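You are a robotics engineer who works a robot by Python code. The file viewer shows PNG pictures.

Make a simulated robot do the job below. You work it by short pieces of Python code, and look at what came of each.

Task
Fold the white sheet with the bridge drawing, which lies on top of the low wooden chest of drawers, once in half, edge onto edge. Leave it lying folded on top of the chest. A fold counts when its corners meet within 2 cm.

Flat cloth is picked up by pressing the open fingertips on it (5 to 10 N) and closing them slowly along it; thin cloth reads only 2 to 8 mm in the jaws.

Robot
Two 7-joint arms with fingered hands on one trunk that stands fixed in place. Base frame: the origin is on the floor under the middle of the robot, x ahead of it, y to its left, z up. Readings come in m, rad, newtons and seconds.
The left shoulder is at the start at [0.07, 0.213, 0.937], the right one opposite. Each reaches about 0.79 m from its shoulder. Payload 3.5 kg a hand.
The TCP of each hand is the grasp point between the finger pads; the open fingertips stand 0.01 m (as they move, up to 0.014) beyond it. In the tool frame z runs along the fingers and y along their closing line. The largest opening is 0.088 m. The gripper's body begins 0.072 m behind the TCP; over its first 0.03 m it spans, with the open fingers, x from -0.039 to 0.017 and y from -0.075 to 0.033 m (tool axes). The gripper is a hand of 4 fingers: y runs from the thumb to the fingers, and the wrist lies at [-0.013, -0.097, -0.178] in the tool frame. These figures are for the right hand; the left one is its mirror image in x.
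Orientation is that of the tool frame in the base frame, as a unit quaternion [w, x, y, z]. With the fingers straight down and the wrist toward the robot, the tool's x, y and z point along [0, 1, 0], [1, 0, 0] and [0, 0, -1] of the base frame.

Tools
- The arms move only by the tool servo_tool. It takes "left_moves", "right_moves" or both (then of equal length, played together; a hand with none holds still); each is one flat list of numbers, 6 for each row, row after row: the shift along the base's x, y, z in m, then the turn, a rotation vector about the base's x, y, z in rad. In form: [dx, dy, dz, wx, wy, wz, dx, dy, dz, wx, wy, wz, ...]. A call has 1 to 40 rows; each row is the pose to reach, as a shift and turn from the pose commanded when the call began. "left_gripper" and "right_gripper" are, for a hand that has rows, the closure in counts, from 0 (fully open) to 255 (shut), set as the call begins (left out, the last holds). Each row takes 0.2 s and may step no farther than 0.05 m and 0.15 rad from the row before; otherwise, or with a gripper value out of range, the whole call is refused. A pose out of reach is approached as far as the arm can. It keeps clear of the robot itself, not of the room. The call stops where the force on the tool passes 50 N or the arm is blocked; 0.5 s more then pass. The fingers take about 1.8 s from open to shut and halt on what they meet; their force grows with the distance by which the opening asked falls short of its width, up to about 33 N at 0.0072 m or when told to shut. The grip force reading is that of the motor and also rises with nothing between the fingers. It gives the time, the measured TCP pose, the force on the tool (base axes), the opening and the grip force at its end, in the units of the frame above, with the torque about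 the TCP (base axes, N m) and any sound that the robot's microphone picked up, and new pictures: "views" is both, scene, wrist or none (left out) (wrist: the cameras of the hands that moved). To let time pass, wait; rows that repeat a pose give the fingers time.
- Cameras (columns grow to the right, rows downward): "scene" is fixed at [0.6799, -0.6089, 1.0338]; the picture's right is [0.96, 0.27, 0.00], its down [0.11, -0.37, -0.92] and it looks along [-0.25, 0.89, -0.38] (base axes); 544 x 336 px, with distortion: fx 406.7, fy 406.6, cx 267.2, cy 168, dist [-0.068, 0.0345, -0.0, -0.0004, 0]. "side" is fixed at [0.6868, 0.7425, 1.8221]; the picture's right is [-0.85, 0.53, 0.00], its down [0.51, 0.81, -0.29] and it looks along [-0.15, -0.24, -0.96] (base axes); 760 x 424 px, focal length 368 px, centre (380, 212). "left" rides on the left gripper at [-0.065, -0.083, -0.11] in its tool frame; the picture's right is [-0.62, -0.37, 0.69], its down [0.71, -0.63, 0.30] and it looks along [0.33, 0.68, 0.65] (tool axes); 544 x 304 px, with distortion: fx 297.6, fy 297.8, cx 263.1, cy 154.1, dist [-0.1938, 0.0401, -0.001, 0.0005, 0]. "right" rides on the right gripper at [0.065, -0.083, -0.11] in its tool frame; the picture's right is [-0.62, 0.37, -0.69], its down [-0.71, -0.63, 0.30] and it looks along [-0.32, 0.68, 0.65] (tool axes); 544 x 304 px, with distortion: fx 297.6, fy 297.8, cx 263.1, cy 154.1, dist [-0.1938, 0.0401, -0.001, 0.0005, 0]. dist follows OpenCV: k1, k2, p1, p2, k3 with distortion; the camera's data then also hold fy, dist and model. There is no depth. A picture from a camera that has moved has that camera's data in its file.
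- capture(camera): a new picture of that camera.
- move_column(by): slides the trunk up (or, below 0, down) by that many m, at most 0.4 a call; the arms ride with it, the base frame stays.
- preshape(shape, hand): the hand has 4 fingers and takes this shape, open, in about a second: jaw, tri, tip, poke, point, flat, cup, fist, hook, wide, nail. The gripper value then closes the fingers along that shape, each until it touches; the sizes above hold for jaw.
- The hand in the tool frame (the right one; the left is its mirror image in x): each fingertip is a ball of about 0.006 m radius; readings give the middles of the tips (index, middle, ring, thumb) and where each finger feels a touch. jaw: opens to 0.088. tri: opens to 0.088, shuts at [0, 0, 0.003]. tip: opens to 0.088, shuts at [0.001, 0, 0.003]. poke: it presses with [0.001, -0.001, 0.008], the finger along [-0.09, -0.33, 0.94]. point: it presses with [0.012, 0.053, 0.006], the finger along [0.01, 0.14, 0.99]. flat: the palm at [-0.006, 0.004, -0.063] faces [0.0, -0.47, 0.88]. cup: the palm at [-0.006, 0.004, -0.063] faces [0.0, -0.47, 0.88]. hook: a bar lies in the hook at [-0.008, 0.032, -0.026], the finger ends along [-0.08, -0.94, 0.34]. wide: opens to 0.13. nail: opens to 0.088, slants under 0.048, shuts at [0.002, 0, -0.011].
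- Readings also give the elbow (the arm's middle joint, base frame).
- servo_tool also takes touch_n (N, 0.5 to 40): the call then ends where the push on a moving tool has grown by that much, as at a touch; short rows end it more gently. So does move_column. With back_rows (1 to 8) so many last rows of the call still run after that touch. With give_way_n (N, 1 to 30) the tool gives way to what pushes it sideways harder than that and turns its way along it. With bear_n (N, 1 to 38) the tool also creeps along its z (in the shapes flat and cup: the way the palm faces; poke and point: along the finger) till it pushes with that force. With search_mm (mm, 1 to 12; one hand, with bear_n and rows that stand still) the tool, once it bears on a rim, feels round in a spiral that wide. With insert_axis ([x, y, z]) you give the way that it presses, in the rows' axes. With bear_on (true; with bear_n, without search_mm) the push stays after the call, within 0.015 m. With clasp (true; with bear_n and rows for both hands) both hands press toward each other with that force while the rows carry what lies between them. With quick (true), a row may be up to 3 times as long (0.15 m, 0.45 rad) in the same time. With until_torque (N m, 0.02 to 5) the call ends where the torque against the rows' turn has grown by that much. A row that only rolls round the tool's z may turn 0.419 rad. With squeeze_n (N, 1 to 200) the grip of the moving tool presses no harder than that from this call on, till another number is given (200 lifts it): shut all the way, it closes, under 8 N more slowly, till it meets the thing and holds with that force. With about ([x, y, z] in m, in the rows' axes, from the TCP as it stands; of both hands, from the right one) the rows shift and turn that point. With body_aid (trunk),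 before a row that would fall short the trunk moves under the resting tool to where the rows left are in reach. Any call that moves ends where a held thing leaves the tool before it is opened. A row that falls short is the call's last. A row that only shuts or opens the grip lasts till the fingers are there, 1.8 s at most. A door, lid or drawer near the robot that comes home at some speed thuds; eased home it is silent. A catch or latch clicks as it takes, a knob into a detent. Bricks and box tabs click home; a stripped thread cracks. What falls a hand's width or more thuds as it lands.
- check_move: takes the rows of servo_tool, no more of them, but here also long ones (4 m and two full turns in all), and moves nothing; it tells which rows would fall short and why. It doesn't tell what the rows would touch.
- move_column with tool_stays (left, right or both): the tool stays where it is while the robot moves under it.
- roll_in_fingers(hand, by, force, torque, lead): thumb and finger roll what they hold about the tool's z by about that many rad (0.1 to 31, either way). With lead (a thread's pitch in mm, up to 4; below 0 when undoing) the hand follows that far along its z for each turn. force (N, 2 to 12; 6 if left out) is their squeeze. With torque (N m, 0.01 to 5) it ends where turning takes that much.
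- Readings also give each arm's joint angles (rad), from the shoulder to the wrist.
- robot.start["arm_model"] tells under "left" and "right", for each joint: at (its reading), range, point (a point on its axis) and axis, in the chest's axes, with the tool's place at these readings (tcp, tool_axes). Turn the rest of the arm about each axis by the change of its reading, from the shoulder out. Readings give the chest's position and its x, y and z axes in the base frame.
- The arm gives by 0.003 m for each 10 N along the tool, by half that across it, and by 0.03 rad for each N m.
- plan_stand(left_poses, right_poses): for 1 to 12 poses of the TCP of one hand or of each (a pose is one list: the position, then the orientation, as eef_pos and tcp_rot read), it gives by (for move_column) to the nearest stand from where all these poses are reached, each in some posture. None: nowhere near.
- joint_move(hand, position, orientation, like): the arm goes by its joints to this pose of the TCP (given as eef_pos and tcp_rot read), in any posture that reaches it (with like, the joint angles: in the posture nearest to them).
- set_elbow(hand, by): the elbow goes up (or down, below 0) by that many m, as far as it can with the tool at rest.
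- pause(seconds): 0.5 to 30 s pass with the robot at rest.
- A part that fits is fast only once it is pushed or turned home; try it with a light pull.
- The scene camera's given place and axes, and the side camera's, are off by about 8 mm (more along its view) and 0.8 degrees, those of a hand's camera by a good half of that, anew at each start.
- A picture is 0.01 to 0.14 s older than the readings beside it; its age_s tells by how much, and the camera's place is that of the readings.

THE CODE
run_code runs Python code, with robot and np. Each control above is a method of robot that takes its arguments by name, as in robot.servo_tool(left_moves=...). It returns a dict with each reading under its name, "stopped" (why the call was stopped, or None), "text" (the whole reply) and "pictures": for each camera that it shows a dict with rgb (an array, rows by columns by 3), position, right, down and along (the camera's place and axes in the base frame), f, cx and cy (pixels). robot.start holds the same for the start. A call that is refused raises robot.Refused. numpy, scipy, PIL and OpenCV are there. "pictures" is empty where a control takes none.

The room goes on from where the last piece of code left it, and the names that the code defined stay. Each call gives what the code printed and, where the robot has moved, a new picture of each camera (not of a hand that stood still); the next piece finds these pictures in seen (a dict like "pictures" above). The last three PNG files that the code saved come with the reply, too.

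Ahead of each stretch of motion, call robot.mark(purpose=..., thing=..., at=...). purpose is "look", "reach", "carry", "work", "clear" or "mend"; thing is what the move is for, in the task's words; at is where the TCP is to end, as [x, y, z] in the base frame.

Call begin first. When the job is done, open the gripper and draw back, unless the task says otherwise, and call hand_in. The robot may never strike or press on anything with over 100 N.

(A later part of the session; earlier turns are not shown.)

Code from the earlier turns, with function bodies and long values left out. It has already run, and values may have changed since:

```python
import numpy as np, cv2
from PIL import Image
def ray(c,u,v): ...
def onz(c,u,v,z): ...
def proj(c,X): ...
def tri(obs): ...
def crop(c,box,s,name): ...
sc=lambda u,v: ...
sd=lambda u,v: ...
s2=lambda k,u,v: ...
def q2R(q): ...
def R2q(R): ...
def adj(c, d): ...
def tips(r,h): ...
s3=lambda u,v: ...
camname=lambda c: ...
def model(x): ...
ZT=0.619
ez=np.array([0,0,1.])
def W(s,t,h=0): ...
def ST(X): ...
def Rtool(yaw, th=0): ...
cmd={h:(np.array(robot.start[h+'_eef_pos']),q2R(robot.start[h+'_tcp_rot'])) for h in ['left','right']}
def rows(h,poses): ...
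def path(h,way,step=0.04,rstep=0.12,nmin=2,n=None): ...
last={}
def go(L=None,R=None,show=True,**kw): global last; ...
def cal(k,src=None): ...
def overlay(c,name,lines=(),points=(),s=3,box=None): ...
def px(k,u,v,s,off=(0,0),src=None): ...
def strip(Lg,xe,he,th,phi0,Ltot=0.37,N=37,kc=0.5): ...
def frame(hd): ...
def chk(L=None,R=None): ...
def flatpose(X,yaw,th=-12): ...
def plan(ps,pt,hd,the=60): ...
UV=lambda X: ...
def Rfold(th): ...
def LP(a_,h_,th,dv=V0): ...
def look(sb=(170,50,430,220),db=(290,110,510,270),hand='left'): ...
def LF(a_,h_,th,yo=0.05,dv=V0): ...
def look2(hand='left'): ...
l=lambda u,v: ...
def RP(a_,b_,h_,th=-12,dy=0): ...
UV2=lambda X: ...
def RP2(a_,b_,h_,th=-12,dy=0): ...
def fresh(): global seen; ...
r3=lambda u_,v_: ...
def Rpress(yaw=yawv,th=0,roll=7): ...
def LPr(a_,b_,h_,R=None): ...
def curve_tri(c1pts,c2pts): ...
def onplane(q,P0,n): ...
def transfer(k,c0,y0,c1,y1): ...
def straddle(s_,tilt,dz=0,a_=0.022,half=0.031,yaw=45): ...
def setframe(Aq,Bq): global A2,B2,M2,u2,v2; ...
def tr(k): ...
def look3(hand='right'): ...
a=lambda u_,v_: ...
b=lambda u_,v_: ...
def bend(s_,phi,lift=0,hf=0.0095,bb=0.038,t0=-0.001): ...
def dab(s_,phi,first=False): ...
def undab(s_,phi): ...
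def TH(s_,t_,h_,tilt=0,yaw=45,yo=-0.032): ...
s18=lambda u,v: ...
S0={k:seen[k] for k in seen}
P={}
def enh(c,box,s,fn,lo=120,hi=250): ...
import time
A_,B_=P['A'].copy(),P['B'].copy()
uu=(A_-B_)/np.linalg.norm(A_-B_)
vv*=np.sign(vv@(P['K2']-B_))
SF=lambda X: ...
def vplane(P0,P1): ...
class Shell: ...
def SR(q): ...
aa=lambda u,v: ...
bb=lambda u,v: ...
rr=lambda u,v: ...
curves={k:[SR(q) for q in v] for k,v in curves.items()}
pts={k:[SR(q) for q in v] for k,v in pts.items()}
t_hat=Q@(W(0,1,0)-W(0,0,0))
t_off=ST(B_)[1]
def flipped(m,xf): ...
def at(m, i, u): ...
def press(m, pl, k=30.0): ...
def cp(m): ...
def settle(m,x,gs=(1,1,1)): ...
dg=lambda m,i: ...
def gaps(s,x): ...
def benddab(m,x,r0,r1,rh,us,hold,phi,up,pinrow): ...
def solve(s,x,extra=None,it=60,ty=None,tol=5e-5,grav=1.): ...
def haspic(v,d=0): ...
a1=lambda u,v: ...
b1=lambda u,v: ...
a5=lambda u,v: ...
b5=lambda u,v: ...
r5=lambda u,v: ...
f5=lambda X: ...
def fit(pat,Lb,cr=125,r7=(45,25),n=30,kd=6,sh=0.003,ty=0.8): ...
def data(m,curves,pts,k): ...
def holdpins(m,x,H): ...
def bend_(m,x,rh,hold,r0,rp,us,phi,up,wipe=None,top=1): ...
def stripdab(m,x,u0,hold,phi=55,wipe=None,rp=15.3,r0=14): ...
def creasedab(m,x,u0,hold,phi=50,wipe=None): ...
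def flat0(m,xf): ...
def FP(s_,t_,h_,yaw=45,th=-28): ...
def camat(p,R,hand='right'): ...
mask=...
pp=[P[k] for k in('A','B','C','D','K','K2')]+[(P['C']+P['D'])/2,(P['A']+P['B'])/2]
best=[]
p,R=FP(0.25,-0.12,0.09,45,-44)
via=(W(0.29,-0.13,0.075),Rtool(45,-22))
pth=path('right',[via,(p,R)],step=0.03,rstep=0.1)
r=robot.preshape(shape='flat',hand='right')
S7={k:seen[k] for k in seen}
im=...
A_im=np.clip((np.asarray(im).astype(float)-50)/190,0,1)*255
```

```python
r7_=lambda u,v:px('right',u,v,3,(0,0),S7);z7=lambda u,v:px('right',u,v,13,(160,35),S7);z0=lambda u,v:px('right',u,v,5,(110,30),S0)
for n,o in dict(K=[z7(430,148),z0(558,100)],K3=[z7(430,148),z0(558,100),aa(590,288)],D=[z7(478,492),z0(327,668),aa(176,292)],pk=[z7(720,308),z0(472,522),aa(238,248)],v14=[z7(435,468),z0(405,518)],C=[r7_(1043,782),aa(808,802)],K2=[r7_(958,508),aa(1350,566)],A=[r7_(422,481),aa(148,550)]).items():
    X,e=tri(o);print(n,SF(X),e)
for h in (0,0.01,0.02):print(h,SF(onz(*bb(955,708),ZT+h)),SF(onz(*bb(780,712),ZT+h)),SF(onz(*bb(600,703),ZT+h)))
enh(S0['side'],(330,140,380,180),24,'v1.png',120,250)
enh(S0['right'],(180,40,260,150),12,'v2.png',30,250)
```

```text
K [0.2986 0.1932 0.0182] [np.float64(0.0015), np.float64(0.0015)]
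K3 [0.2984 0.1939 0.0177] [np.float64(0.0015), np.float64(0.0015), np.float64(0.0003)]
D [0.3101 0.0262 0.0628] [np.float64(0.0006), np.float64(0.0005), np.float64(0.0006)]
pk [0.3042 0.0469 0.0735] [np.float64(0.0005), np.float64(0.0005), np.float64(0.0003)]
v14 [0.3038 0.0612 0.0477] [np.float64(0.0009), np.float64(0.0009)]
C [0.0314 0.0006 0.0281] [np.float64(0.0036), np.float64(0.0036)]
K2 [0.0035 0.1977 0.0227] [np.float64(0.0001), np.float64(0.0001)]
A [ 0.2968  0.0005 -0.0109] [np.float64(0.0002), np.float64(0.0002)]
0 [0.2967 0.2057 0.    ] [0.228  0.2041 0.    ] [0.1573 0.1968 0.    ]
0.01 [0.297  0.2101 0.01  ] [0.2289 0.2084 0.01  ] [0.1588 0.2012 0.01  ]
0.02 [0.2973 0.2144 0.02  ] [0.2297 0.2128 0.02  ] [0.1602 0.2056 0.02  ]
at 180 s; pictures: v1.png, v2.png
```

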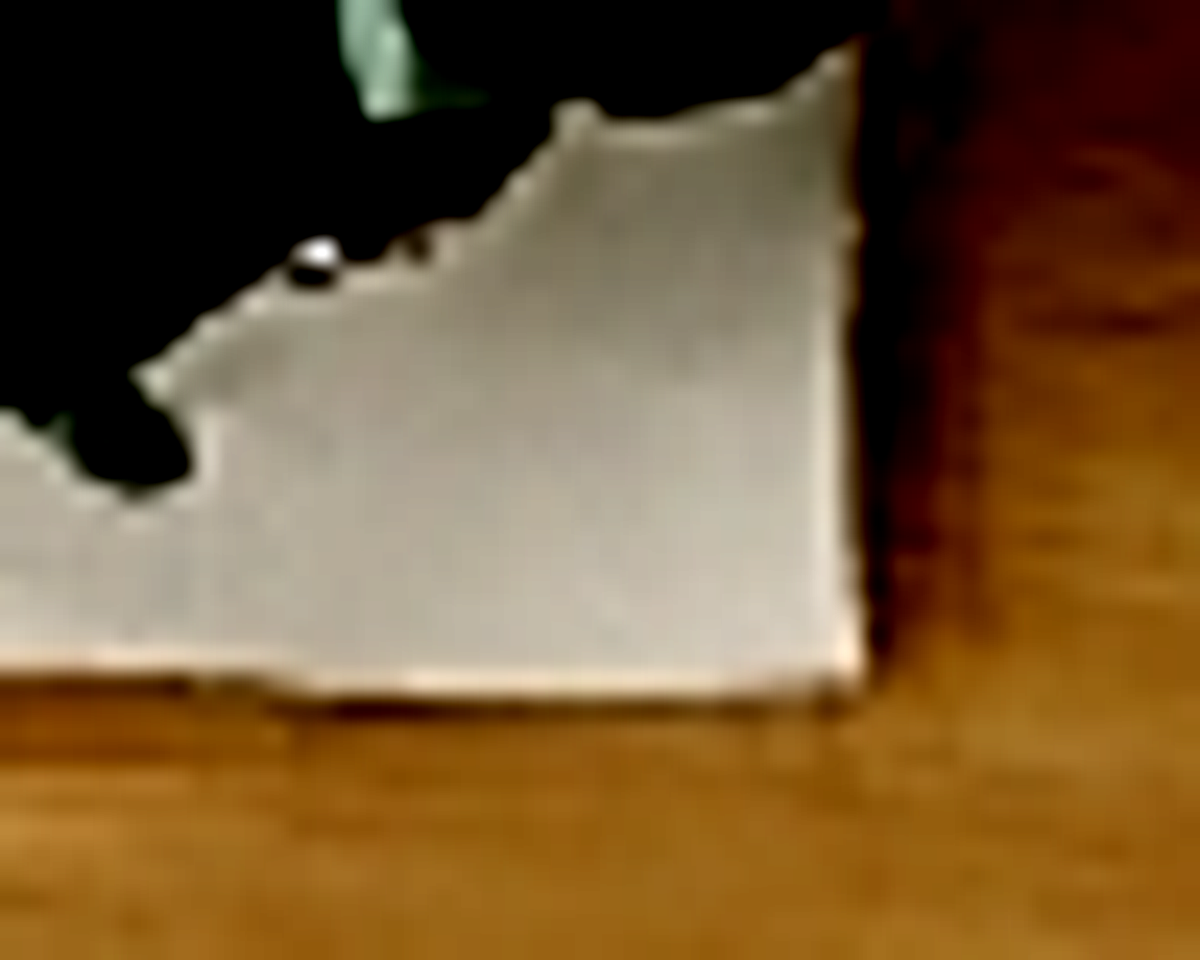

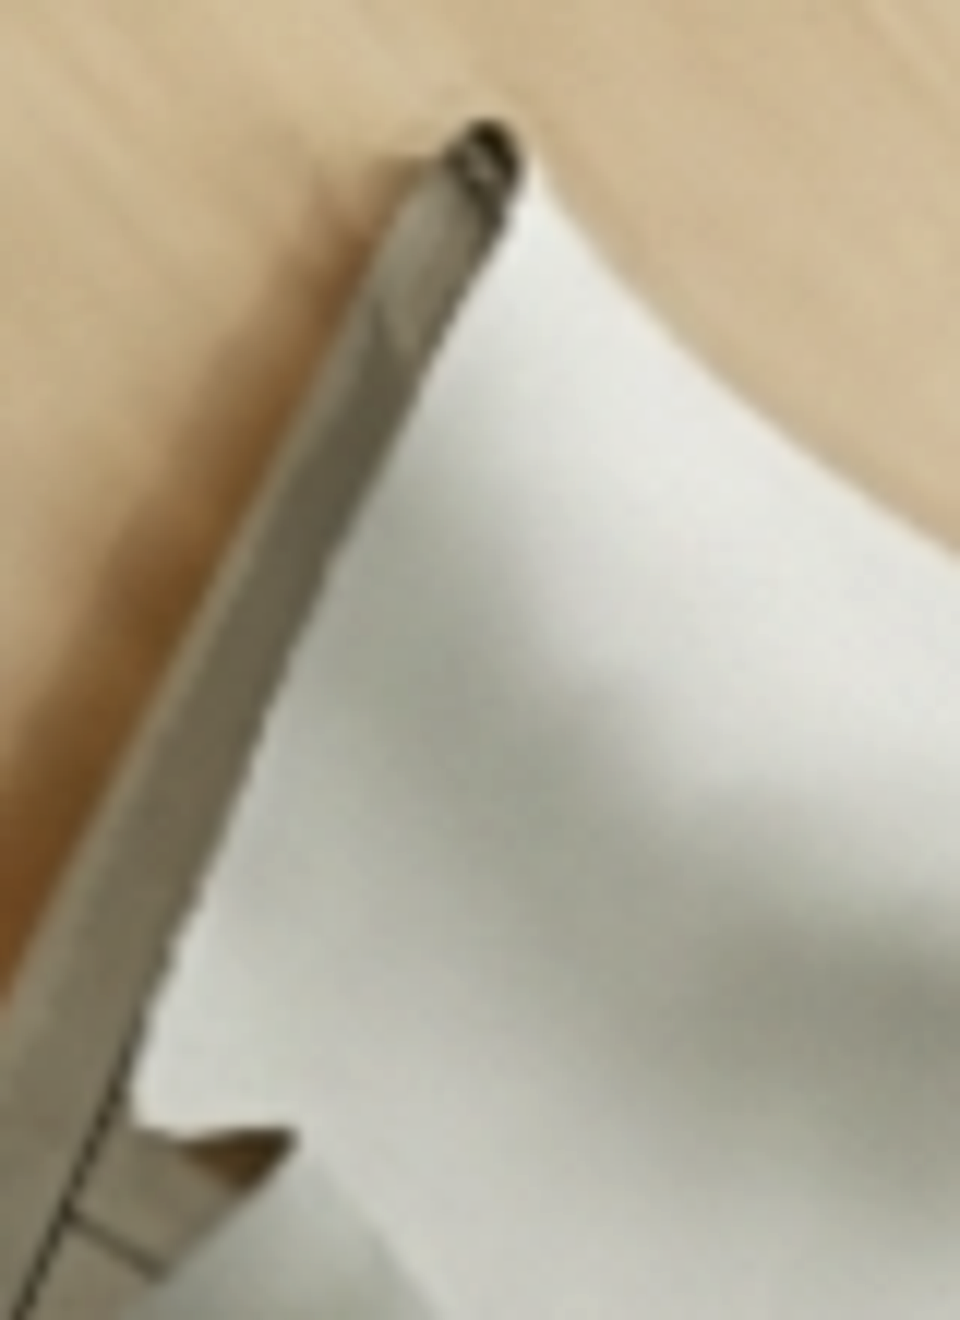

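```python
ll=lambda u,v:px('left',u,v,3,(0,0),S0)
for n,o in dict(dent=[aa(712,390),ll(1275,690)],dent2=[aa(712,390),z0(790,415)],dent3=[ll(1275,690),z0(790,415)],dark=[aa(690,410),ll(1300,620),z0(800,480)],dimple=[r7_(828,440),aa(530,480)]).items():
    X,e=tri(o);print(n,SF(X),e)
enh(S0['scene'],(250,160,330,215),18,'v1.png',130,245)
enh(S0['left'],(250,80,544,304),5,'v2.png',70,235)
enh(S0['right'],(200,50,330,190),9,'v_hand.png',130,240)
```

```text
dent [0.205  0.1477 0.0244] [np.float64(0.0044), np.float64(0.0044)]
dent2 [0.2192 0.17   0.0135] [np.float64(0.0003), np.float64(0.0003)]
dent3 [0.2206 0.1479 0.0318] [np.float64(0.0109), np.float64(0.0109)]
dark [0.2093 0.1417 0.0211] [np.float64(0.005), np.float64(0.0099), np.float64(0.0105)]
dimple [0.1888 0.0614 0.0407] [np.float64(0.0087), np.float64(0.0087)]
at 180 s; pictures: v1.png, v2.png, v_hand.png
```

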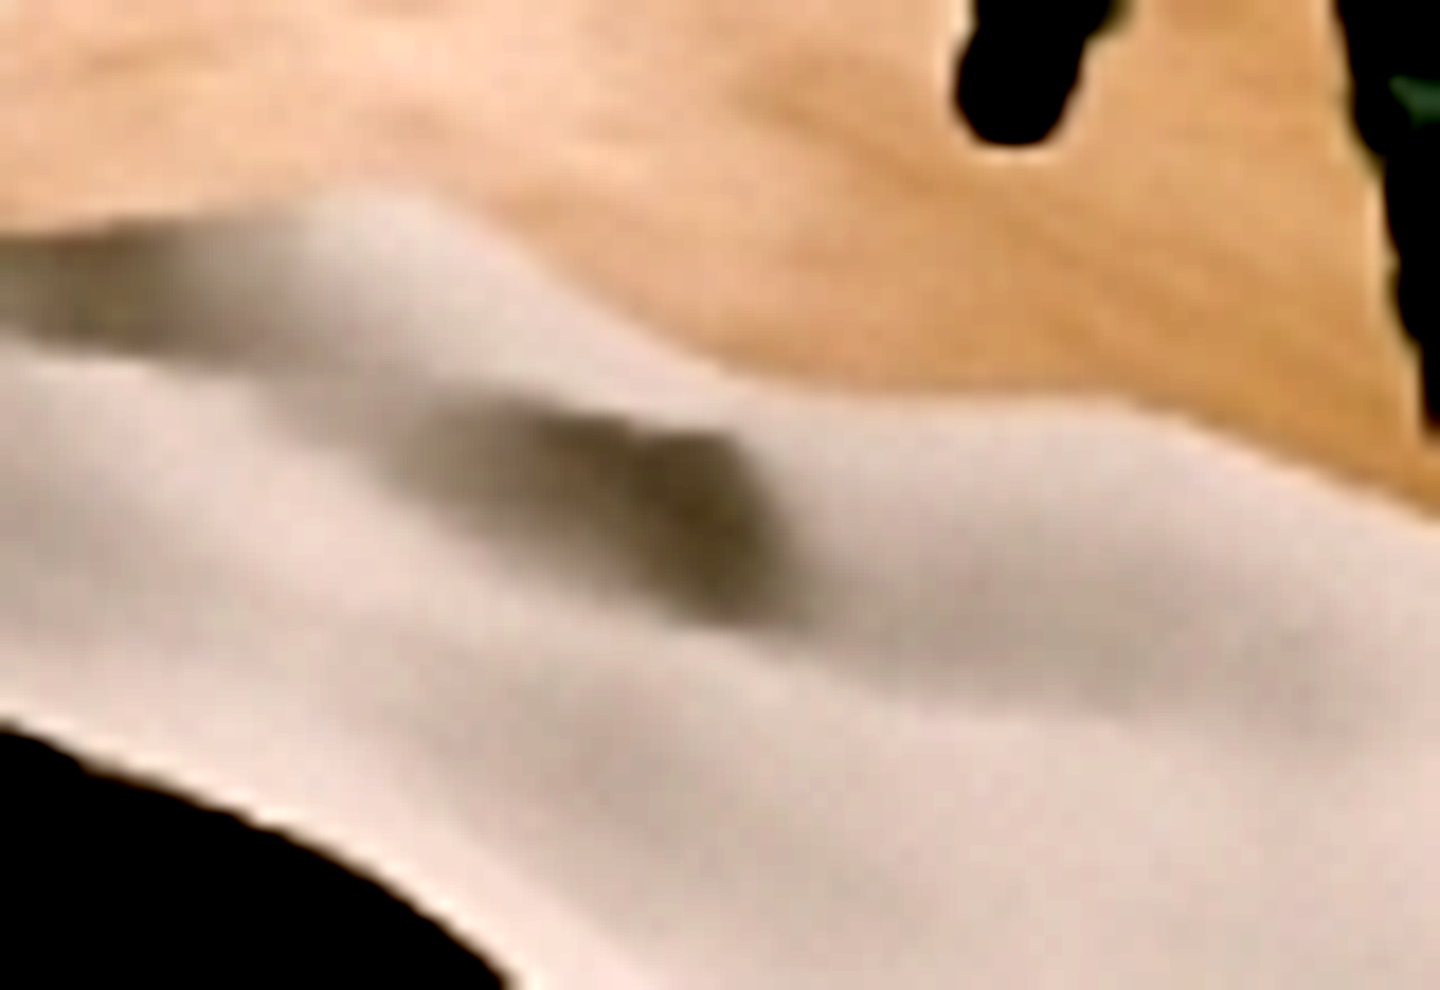

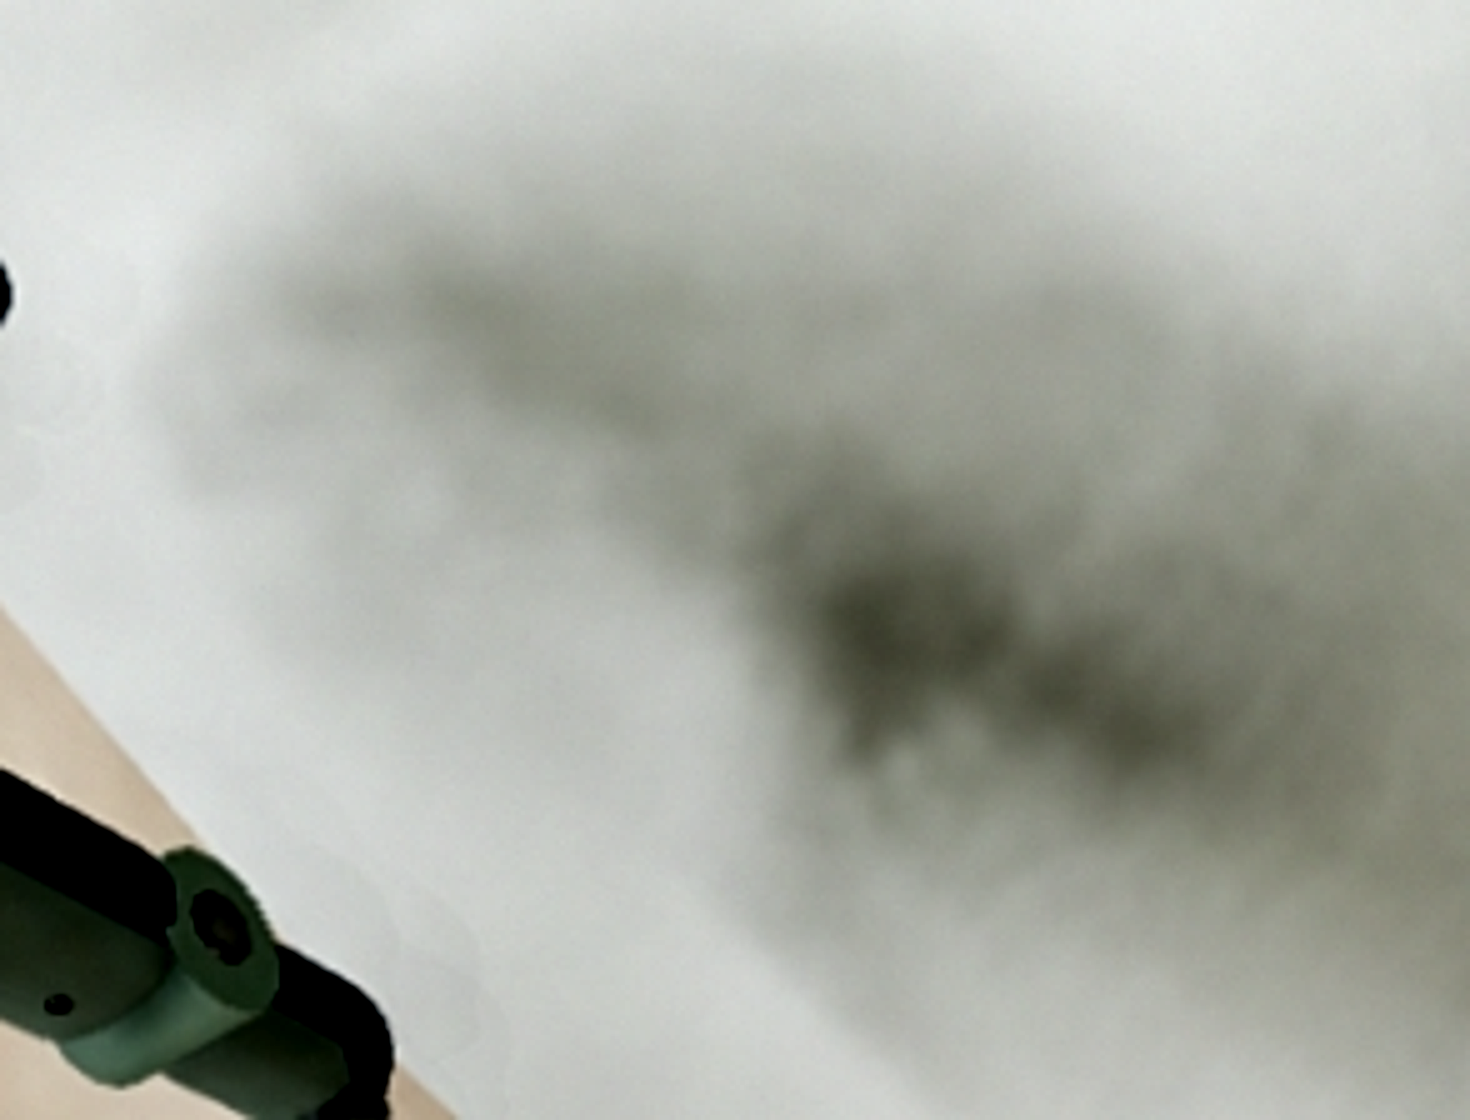

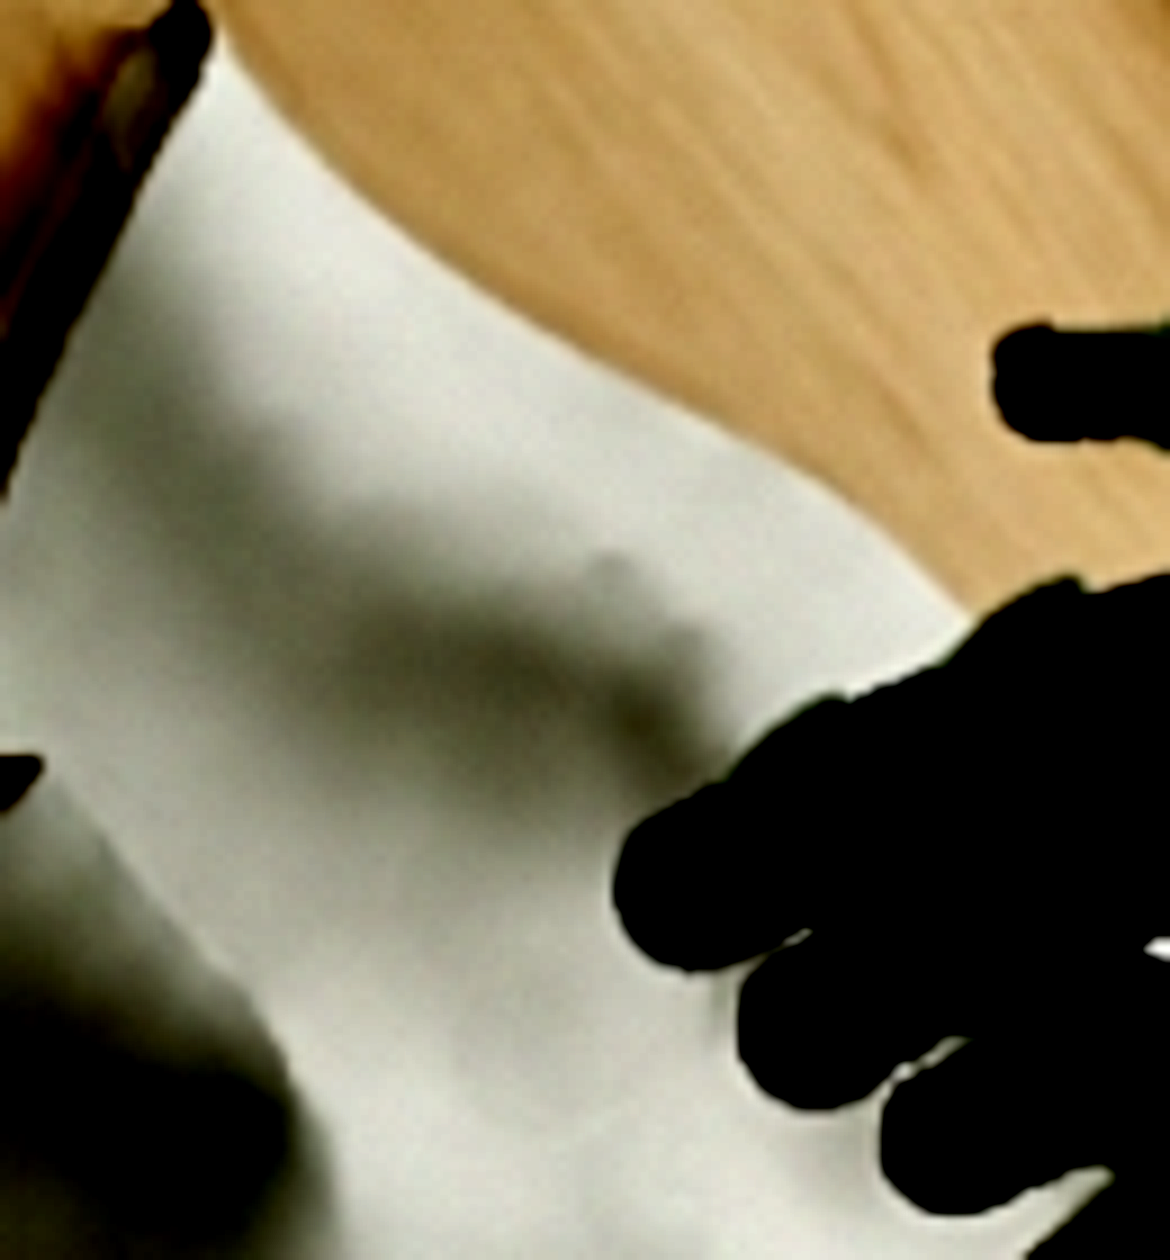

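```python
curves['CD']+=[SR(r7_(*q)) for q in [(640,290),(680,355),(715,420),(760,475),(830,540),(900,592),(960,632),(1000,685),(1025,735)]]
curves['cr']+=[SR(r7_(*q)) for q in [(730,282),(770,312),(850,388),(910,455)]]
curves['Ds']=[SR(aa(*q)) for q in [(238,248),(350,310),(450,297),(540,286)]]+[SR(rr(*q)) for q in [(570,445),(585,360),(600,320),(630,240)]]+[SR(bb(*q)) for q in [(948,600),(950,490)]]
pts[(14,-1)]=[SR(z7(435,468)),SR(z0(405,518))];pts[(16,-1)]+=[SR(z7(478,492))]
def fit2(pat,Lb,n=30,kd=6,sh=0.004,ty=0.8,dent=True):
    m=Shell(pat,Lb=Lb,ty=3.);m.table=lambda x:x@t_hat+t_off>-0.008;m.ks=2000.;m.kc=200.;kd*=(Lb/0.1)**3
    m.t0[m.row(8)]=np.radians(125);q=m.row(7);m.t0[q]=np.radians(np.interp(m.hu[q],[0,.3],(45,15)));m.t0[m.row(14)]=-0.6
    q=m.row(10);m.t0[q]=np.radians(np.interp(m.hu[q],[0,.08,.15,.24,.3],(0,0,-35,-45,-10)))
    pr=m.t0.copy();lo=np.full(len(pr),-1.1);hi=np.full(len(pr),1.5);lo[m.row(8)]=np.radians(112);hi[m.row(8)]=np.radians(138);lo[m.row(7)]=-0.1;hi[m.row(7)]=1.
    f0=data(m,curves,pts,kd);dn=press(m,[(10,0.2,(0,0,-1),-0.003),(10,0.17,(0,0,-1),-0.004)],kd)
    x=m.prof([0]*7+[40,125,5,5,0,0,0,-5,-5]);x=m.solve(x,it=20,grav=0.3)
    for k in (0.03,.2,1): xd=x=m.solve(x,lambda x:data(m,curves,pts,k*kd)(x)+[dn],it=15,ty=0.8,grav=0.3)
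    free=(m.hl>=6.9);f=lambda x:f0(x)+[dn];xf=xd
    for it in range(n):
        xf=m.solve(xd if it%5==0 else xf,it=8 if it%5==0 else 4);xd=m.solve(xd,f,it=3)
        d=m.ang(xd)-m.ang(xf);m.t0[free]+=1.5*d[free]
        e=m.t0-pr;m.t0=np.clip(pr+np.sign(e)*np.maximum(np.abs(e)-sh*(1-it/n),0),lo,hi)
    xf=m.solve(xd,it=40);M,t,_,_=f(xd)[0];M2,t2,_,_=f(xf)[0]
    print(pat,Lb,'rms',np.round(np.std(M@xd.ravel()-t)*1e3,2),np.round(np.std(M2@xf.ravel()-t2)*1e3,2),'L1',np.round(np.abs(m.t0-pr).sum(),1),m.gaps(xf))
    m.ty=ty;return m,xf
t=time.time();G2_={}
for pat,Lb in (('alt',0.085),('u1',0.085),('u2',0.085),('alt',0.12)):
    G2_[pat,Lb]=m,xf=fit2(pat,Lb)
    if pat=='alt':print(np.round(xf[m.id[6:],2]*1e3).astype(int));print(np.array([dg(m,i) for i in range(7,16)]),time.time()-t)
    m2,x2=flipped(m,xf);print('  flipped',m2.gaps(x2),x2[:,2].max().round(3))
```

```text
alt 0.085 rms 1.5 7.15 L1 57.5 C-B [ 18.4 -15.1  16.5] 28.9  D-A [ 9.5 21.6 52.1] 57.2
[[ 2  2  3  3  4  3  3  3  5 10 12  8]
 [ 5  5  6  6  6  7  8  9 15 20 13  9]
 [31 30 30 29 28 27 26 26 21 11 14 12]
 [28 23 21 18 19 19 16 12 16 22 23 23]
 [25 22 19 16 10 10  5  6  9 12 15 30]
 [25 21 17 13  7  2  9 16 20 23 25 27]
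 [14 10  7  4  2  3  9 18 26 32 38 43]
 [16 13  7  3  3  4  9 14 23 31 34 36]
 [14 11  9 13 16 15 12 15 19 26 32 40]
 [16 21 18 27 28 28 24 22 31 42 50 59]
 [18 23 28 39 40 40 36 36 35 38 45 50]]
[[ 57  57  57  57  55  19  19   2   1  -6  -6]
 [126 126 131 131 120 120 136 136 132 131 120]
 [  0 -21 -21 -16 -16 -12 -12   3   3  26  26]
 [ -4  -4   5  -2 -15 -29 -63 -63 -63 -63  15]
 [ 37  20  20  -5  -5  -2  -2   2   2 -22 -22]
 [-38 -38 -18 -18  -2  -2  12  12  26  25  55]
 [  9  -7  -7 -40 -40 -10 -10   3   3  -1  -1]
 [-30 -30 -18 -18 -14 -14 -15 -15 -51 -51 -46]
 [ -1  -2  -2   2   2   1   1  14  14  65  65]] 11.111424684524536
  flipped C-B [ 14.1 -15.1   2.7] 20.9  D-A [11.3 12.2  0.7] 16.6 0.031
u1 0.085 rms 1.57 7.88 L1 55.6 C-B [ 21.2 -15.6  12.3] 29.1  D-A [12.7 23.1 53.2] 59.3
  flipped C-B [ 22.1 -15.6  -0.4] 27.1  D-A [ 21.9  16.3 -39.2] 47.8 0.054
u2 0.085 rms 1.63 8.03 L1 54.6 C-B [ 18.5 -16.2  13. ] 27.8  D-A [10.3 22.8 50. ] 55.9
  flipped C-B [-20.7 332.8  82.4] 343.5  D-A [-34.4 376.9 -24.8] 379.3 0.095
alt 0.12 rms 1.17 4.09 L1 54.3 C-B [ 20.7 -13.1  39.8] 46.8  D-A [12.4 30.3 66.8] 74.4
[[ 1  1  1  1  1  1  1  2  6  9  8  2]
 [ 2  2  3  3  4  4  5  6 10 15  7  1]
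 [26 25 24 24 23 22 21 20 14  3  4  1]
 [28 25 22 18 17 15 13 11 15 19 19 19]
 [27 27 24 20 14 10  7  6  8 10 14 28]
 [28 31 28 25 21 17 15 19 21 20 22 29]
 [25 31 31 28 26 22 20 26 34 33 30 32]
 [28 31 30 28 28 27 26 32 42 47 43 41]
 [30 29 28 29 30 31 33 39 52 55 51 51]
 [36 42 42 48 49 49 48 47 60 69 72 75]
 [41 45 54 61 66 64 62 62 63 61 64 65]]
[[ 57  51  48  35  32   5   5  -3  -3  -6  -6]
 [112 112 129 129 138 138 137 137 128 125 112]
 [  2 -13 -13 -19 -19 -11 -11  21  21  53  52]
 [ -4  -4 -10 -17 -48 -62 -63 -63 -63 -63  -6]
 [  9   1   1  -2  -2  -3  -3  -8  -8  -4  -4]
 [ -2  -2   4   4   2   2   4   4  -2  -3 -12]
 [  0   0   0  -1  -1   0   0   8   8  11  11]
 [-42 -42 -52 -52 -36 -36 -14 -14 -31 -31 -58]
 [  5   8   8   9   9   2   2  24  24  75  75]] 56.43931746482849
  flipped C-B [ 18.1 -16.5   2.6] 24.6  D-A [12.5 16.6  2.5] 20.9 0.031
at 180 s; pictures: none, as the robot has not moved
```

```python
def short(t):return 'ok' if 'every row' in t else t[:170]
for s_ in (0.13,0.16,0.2,0.3,0.4,0.45):
    for yw in (-45,):
        print('L',s_,yw,short(chk(L=path('left',[(W(s_,0.014,0.06),Rtool(yw)),(W(s_,0.014,0.01),Rtool(yw))],step=0.04))))
for s_ in (0.13,0.2,0.3,0.4):
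    for yw,th in ((45,-28),(45,-18),(25,-28),(65,-28)):
        print('R',s_,yw,th,short(chk(R=path('right',[FP(s_,-0.035,0.06,yw,th),FP(s_,-0.03,-0.025,yw,th)],step=0.04))))
```

```text
L 0.13 -45 ok
L 0.16 -45 ok
L 0.2 -45 ok
L 0.3 -45 ok
L 0.4 -45 ok
L 0.45 -45 ok
R 0.13 45 -28 ok
R 0.13 45 -18 ok
R 0.13 25 -28 ok
R 0.13 65 -28 ok
R 0.2 45 -28 ok
R 0.2 45 -18 ok
R 0.2 25 -28 ok
R 0.2 65 -28 ok
R 0.3 45 -28 ok
R 0.3 45 -18 ok
R 0.3 25 -28 right hand would fall short: row 2, 3, 4, 5, 6 (row 2: joint 4 at its end (1 is at the shoulder); short by 0.019 m and 0.07 rad; another posture of the arm reaches the la
R 0.3 65 -28 ok
R 0.4 45 -28 right hand would fall short: row 2, 3, 4 (row 2: joint 4, 7 at its end (1 is at the shoulder); short by 0.018 m and 0.017 rad; another posture of the arm reaches the last
R 0.4 45 -18 right hand would fall short: row 2 (row 2: joint 4 at its end (1 is at the shoulder); short by 0.026 m and 0.017 rad; another posture of the arm reaches the last pose; wi
R 0.4 25 -28 right hand would fall short: row 1, 2, 3, 4, 5, 6, 7, 8 (row 1: joint 4 at its end (1 is at the shoulder); short by 0.006 m and 0.017 rad; another posture of the arm reac
R 0.4 65 -28 ok
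at 180 s; pictures: scene, side
```

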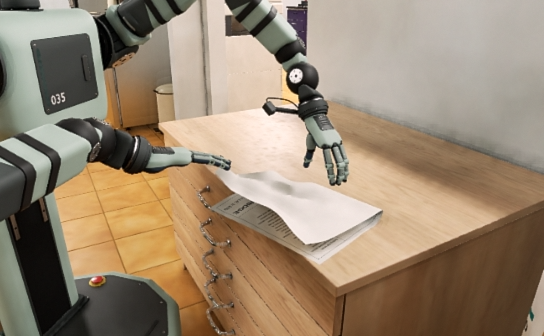

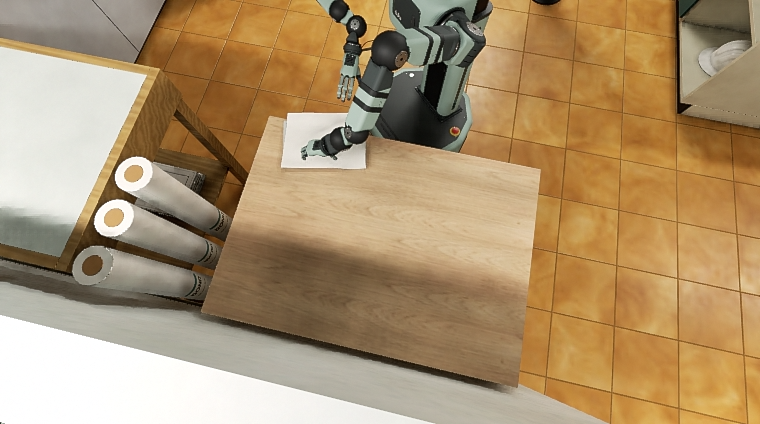

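```python
SP=lambda u,v,h:B_+u*uu+v*vv+ez*h
Rl=Rtool(-29.85);pL=SP(0.19,0.192,0.02)
way=[(SP(0.175,0.19,0.05),Rtool(-35)),(pL,Rl)]
pth=path('left',way,step=0.02,rstep=0.08);print(len(pth),short(chk(L=pth)))
robot.mark(purpose='mend',thing='white sheet with the bridge drawing',at=[float(x) for x in SP(0.19,0.192,0.01)])
r=go(L=pth,show=False);print(r['stopped'],r['left_ft_force'])
r=go(L=[(SP(0.19,0.194,0.013),Rl)]*1+[(SP(0.19,0.195,0.012),Rl)]*4,bear_n=3,insert_axis=[0,0,-1],show=False)
print(r['stopped'],r['left_ft_force'],[SF(q).tolist() for q in tips(r,'left')])
fresh();look3('right')
```

```text
5 ok
None [-0.2, -0.6, 0.6]
None [-0.9, -0.4, 3.7] [[0.1399, 0.1912, 0.0093], [0.1398, 0.2055, 0.0076], [0.1383, 0.2192, 0.0112], [0.2407, 0.1964, 0.0105]]
at 183 s; pictures: scene, left, side, v1.png, v2.png, v_hand.png
```

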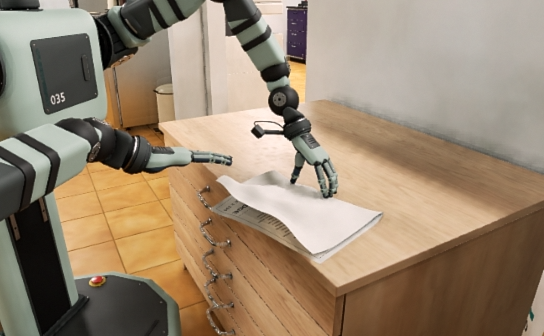

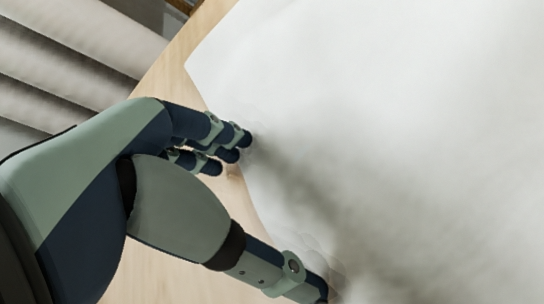

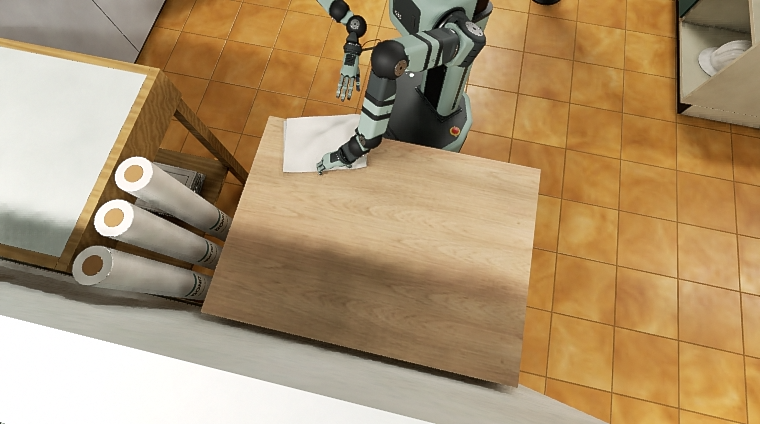

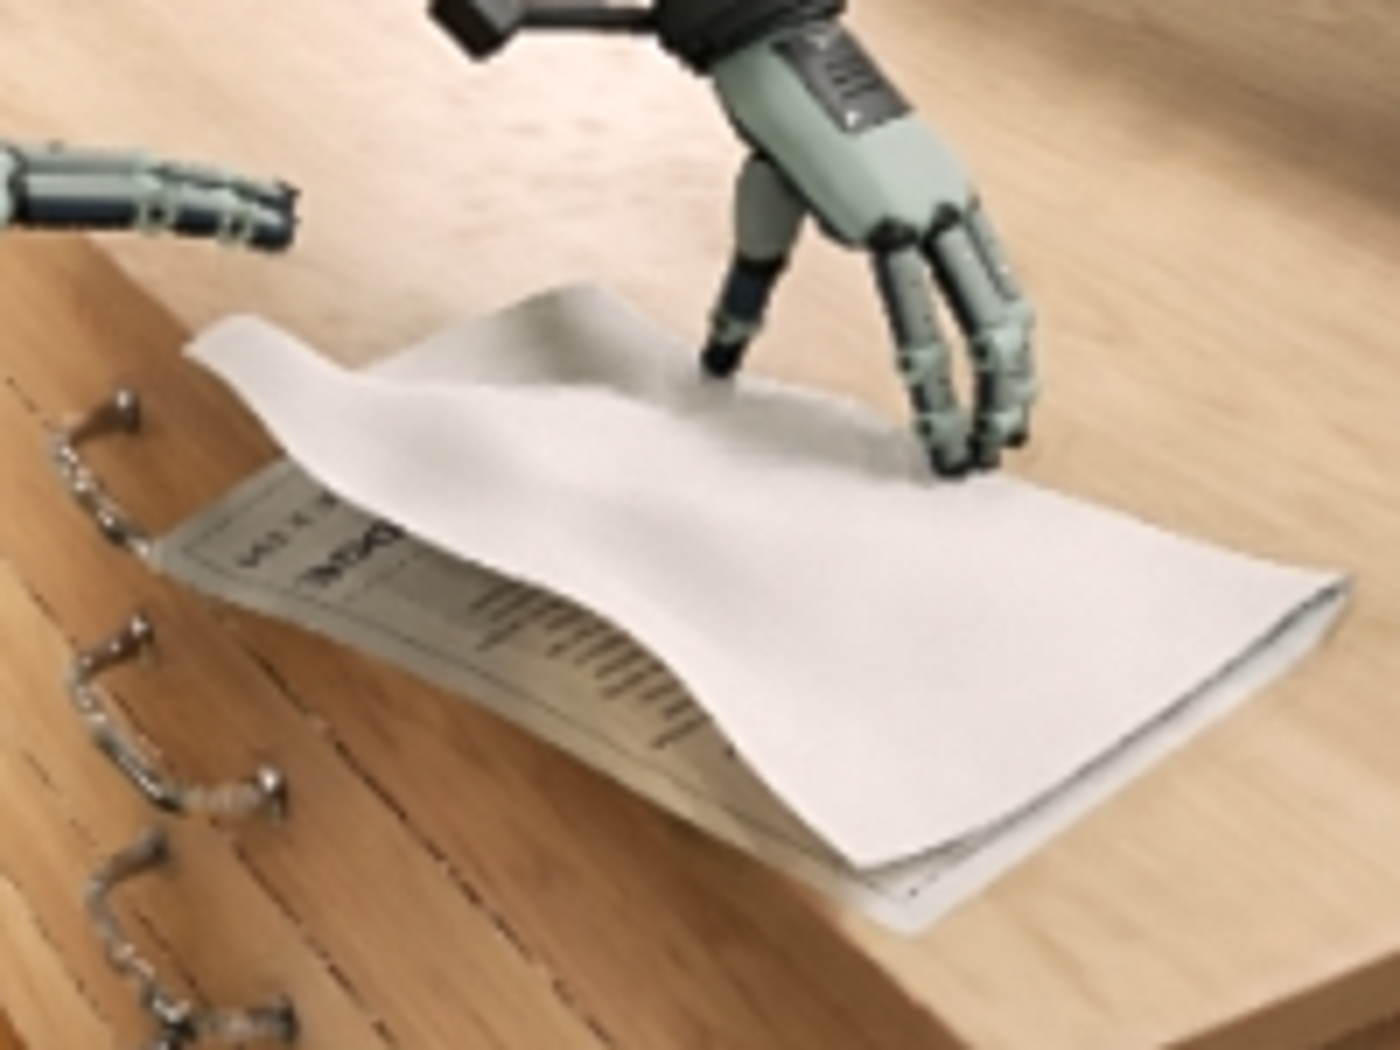

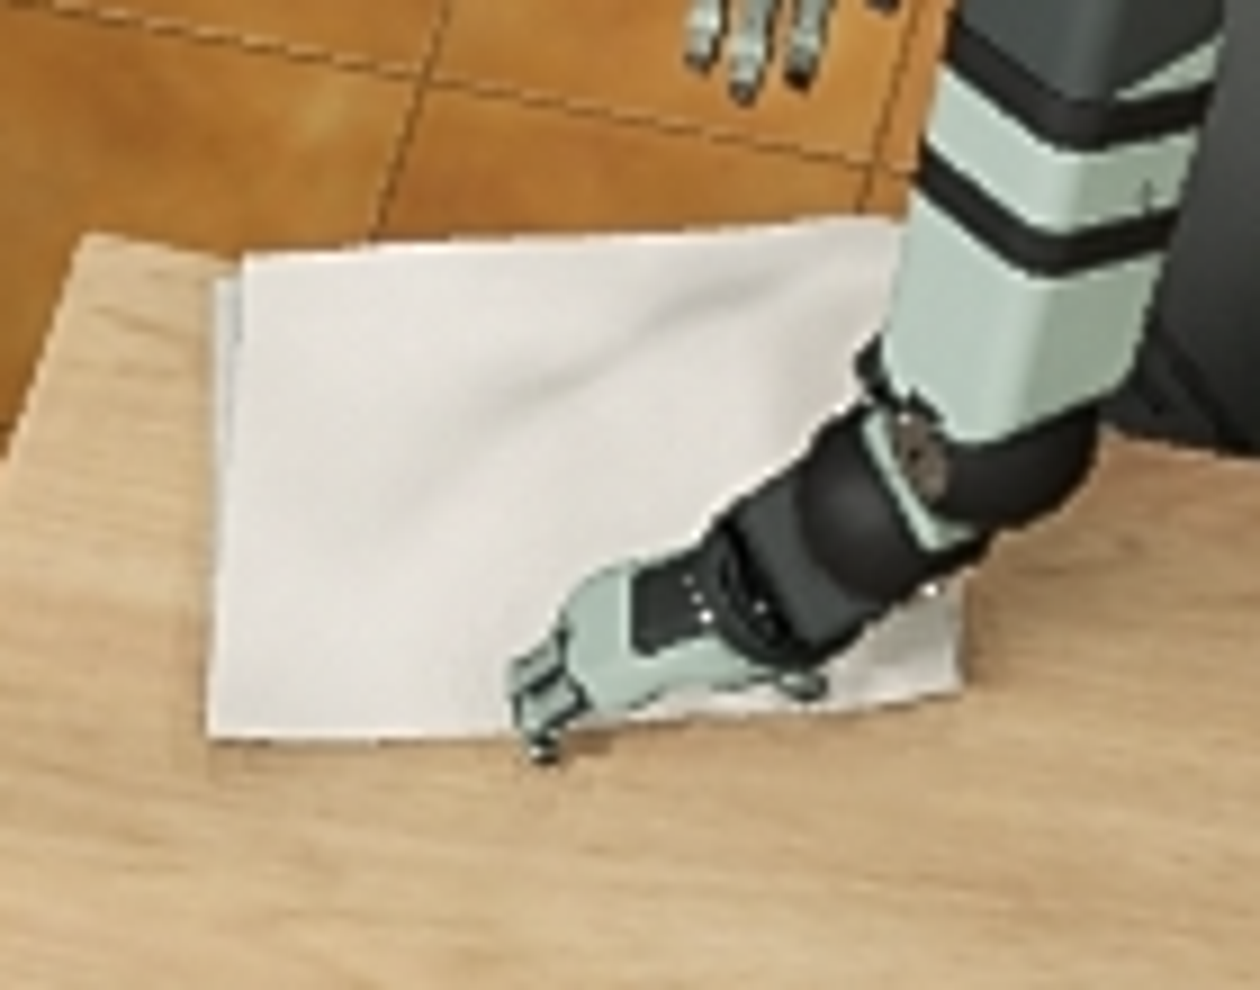

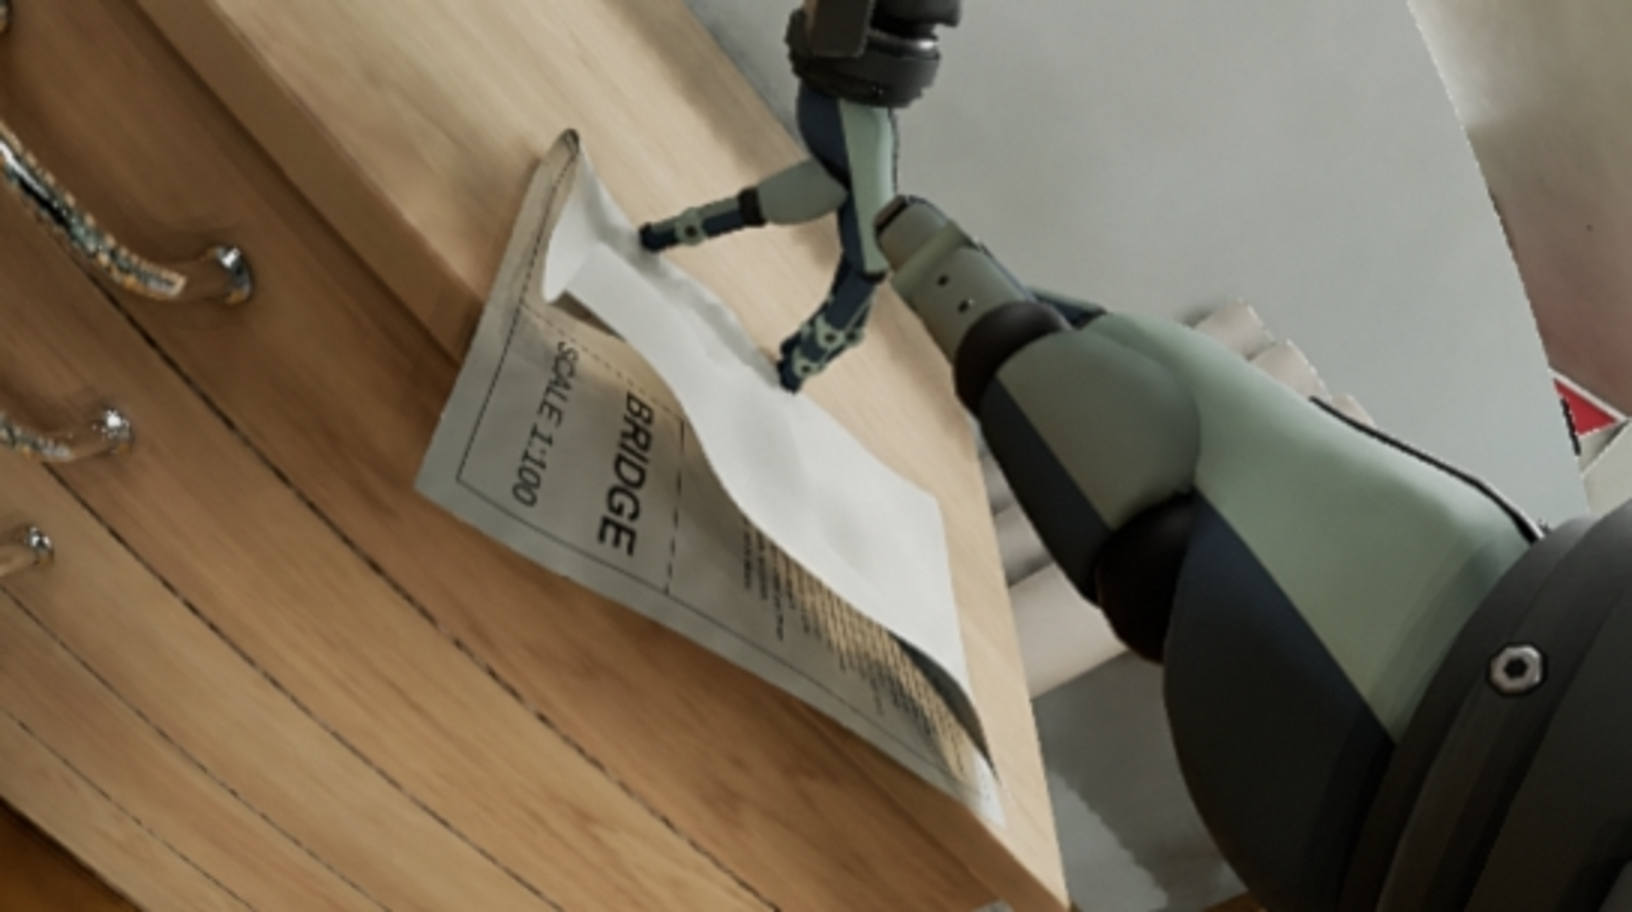

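```python
print(last['text'][:900])
fresh();S8={k:seen[k] for k in seen}
crop(seen['left'],(160,40,420,304),5,'v_hand.png')
P8={}
for n,o in dict(D=[r3(566,290),a(184,350)],pk=[r3(600,245),a(238,316)],A=[r3(415,487),a(150,550)],K=[r3(572,128),a(585,285)],C=[a(862,868),b(244,256)],B=[a(908,935),b(215,280)],K2=[a(1352,577),b(208,738)]).items():
    X,e=tri(o);P8[n]=X;print(n,SF(X),e)
print([SF(onz(*b(*q),ZT+0.006)).tolist() for q in [(400,741),(500,738),(650,724),(750,714),(870,706),(962,690)]])
```

```text
time: 183.2
left_eef_pos: [0.5446, 0.2093, 0.6303]
left_tcp_rot: [-0.002, 0.866, 0.499, -0.001]
left_ft_force: [-0.9, -0.4, 3.7]
left_mean force: [-0.96, -0.3, 4.34]
left_wrist_torque: [-0.1, -0.16, -0.06]
left_width: 0.0843
left_grasp_force: 0.0
left_shape: jaw
left_fingertips: [[-0.0051, 0.0501, 0.0018], [0.0092, 0.0502, 0.0035], [0.0229, 0.0516, -0.0001], [-0.0003, -0.0507, 0.001]]
left_joint angles: [2.101, 0.024, -0.286, 1.737, -0.602, 0.173, -0.562]
left_elbow: [0.3388, 0.2263, 1.0607]
right_eef_pos: [0.3516, 0.0124, 0.693]
right_tcp_rot: [0.073, 0.377, 0.906, 0.179]
right_ft_force: [-0.3, -1.0, -0.5]
right_mean force: [0.02, -0.04, -0.06]
right_wrist_torque: [-0.01, -0.01, 0.0]
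right_width: 0.0
right_grasp_force: 0.1
right_shape: flat
right_fingertips: [[0.0096, 0.0802, -0.0187], [-0.0086, 0.0892, -0.0156], [-0.0271, 0.0824, -0.0203], [0.0344, 0.0471, -0.0395]]
right_joint angles:
D [0.3024 0.0223 0.0468] [np.float64(0.0009), np.float64(0.0009)]
pk [0.2997 0.0416 0.0532] [np.float64(0.0006), np.float64(0.0006)]
A [ 0.2971  0.0006 -0.0124] [np.float64(0.0016), np.float64(0.0016)]
K [0.3017 0.1949 0.0182] [np.float64(0.0009), np.float64(0.0009)]
C [ 0.0151 -0.0006  0.0139] [np.float64(0.0004), np.float64(0.0004)]
B [0.0008 0.0013 0.0008] [np.float64(0.0004), np.float64(0.0004)]
K2 [0.0077 0.2093 0.0127] [np.float64(0.0008), np.float64(0.0008)]
[[0.0801, 0.2117, 0.006], [0.1191, 0.2123, 0.006], [0.1777, 0.2093, 0.006], [0.2168, 0.2069, 0.006], [0.2637, 0.2058, 0.006], [0.2999, 0.2008, 0.006]]
at 183 s; pictures: v_hand.png
```

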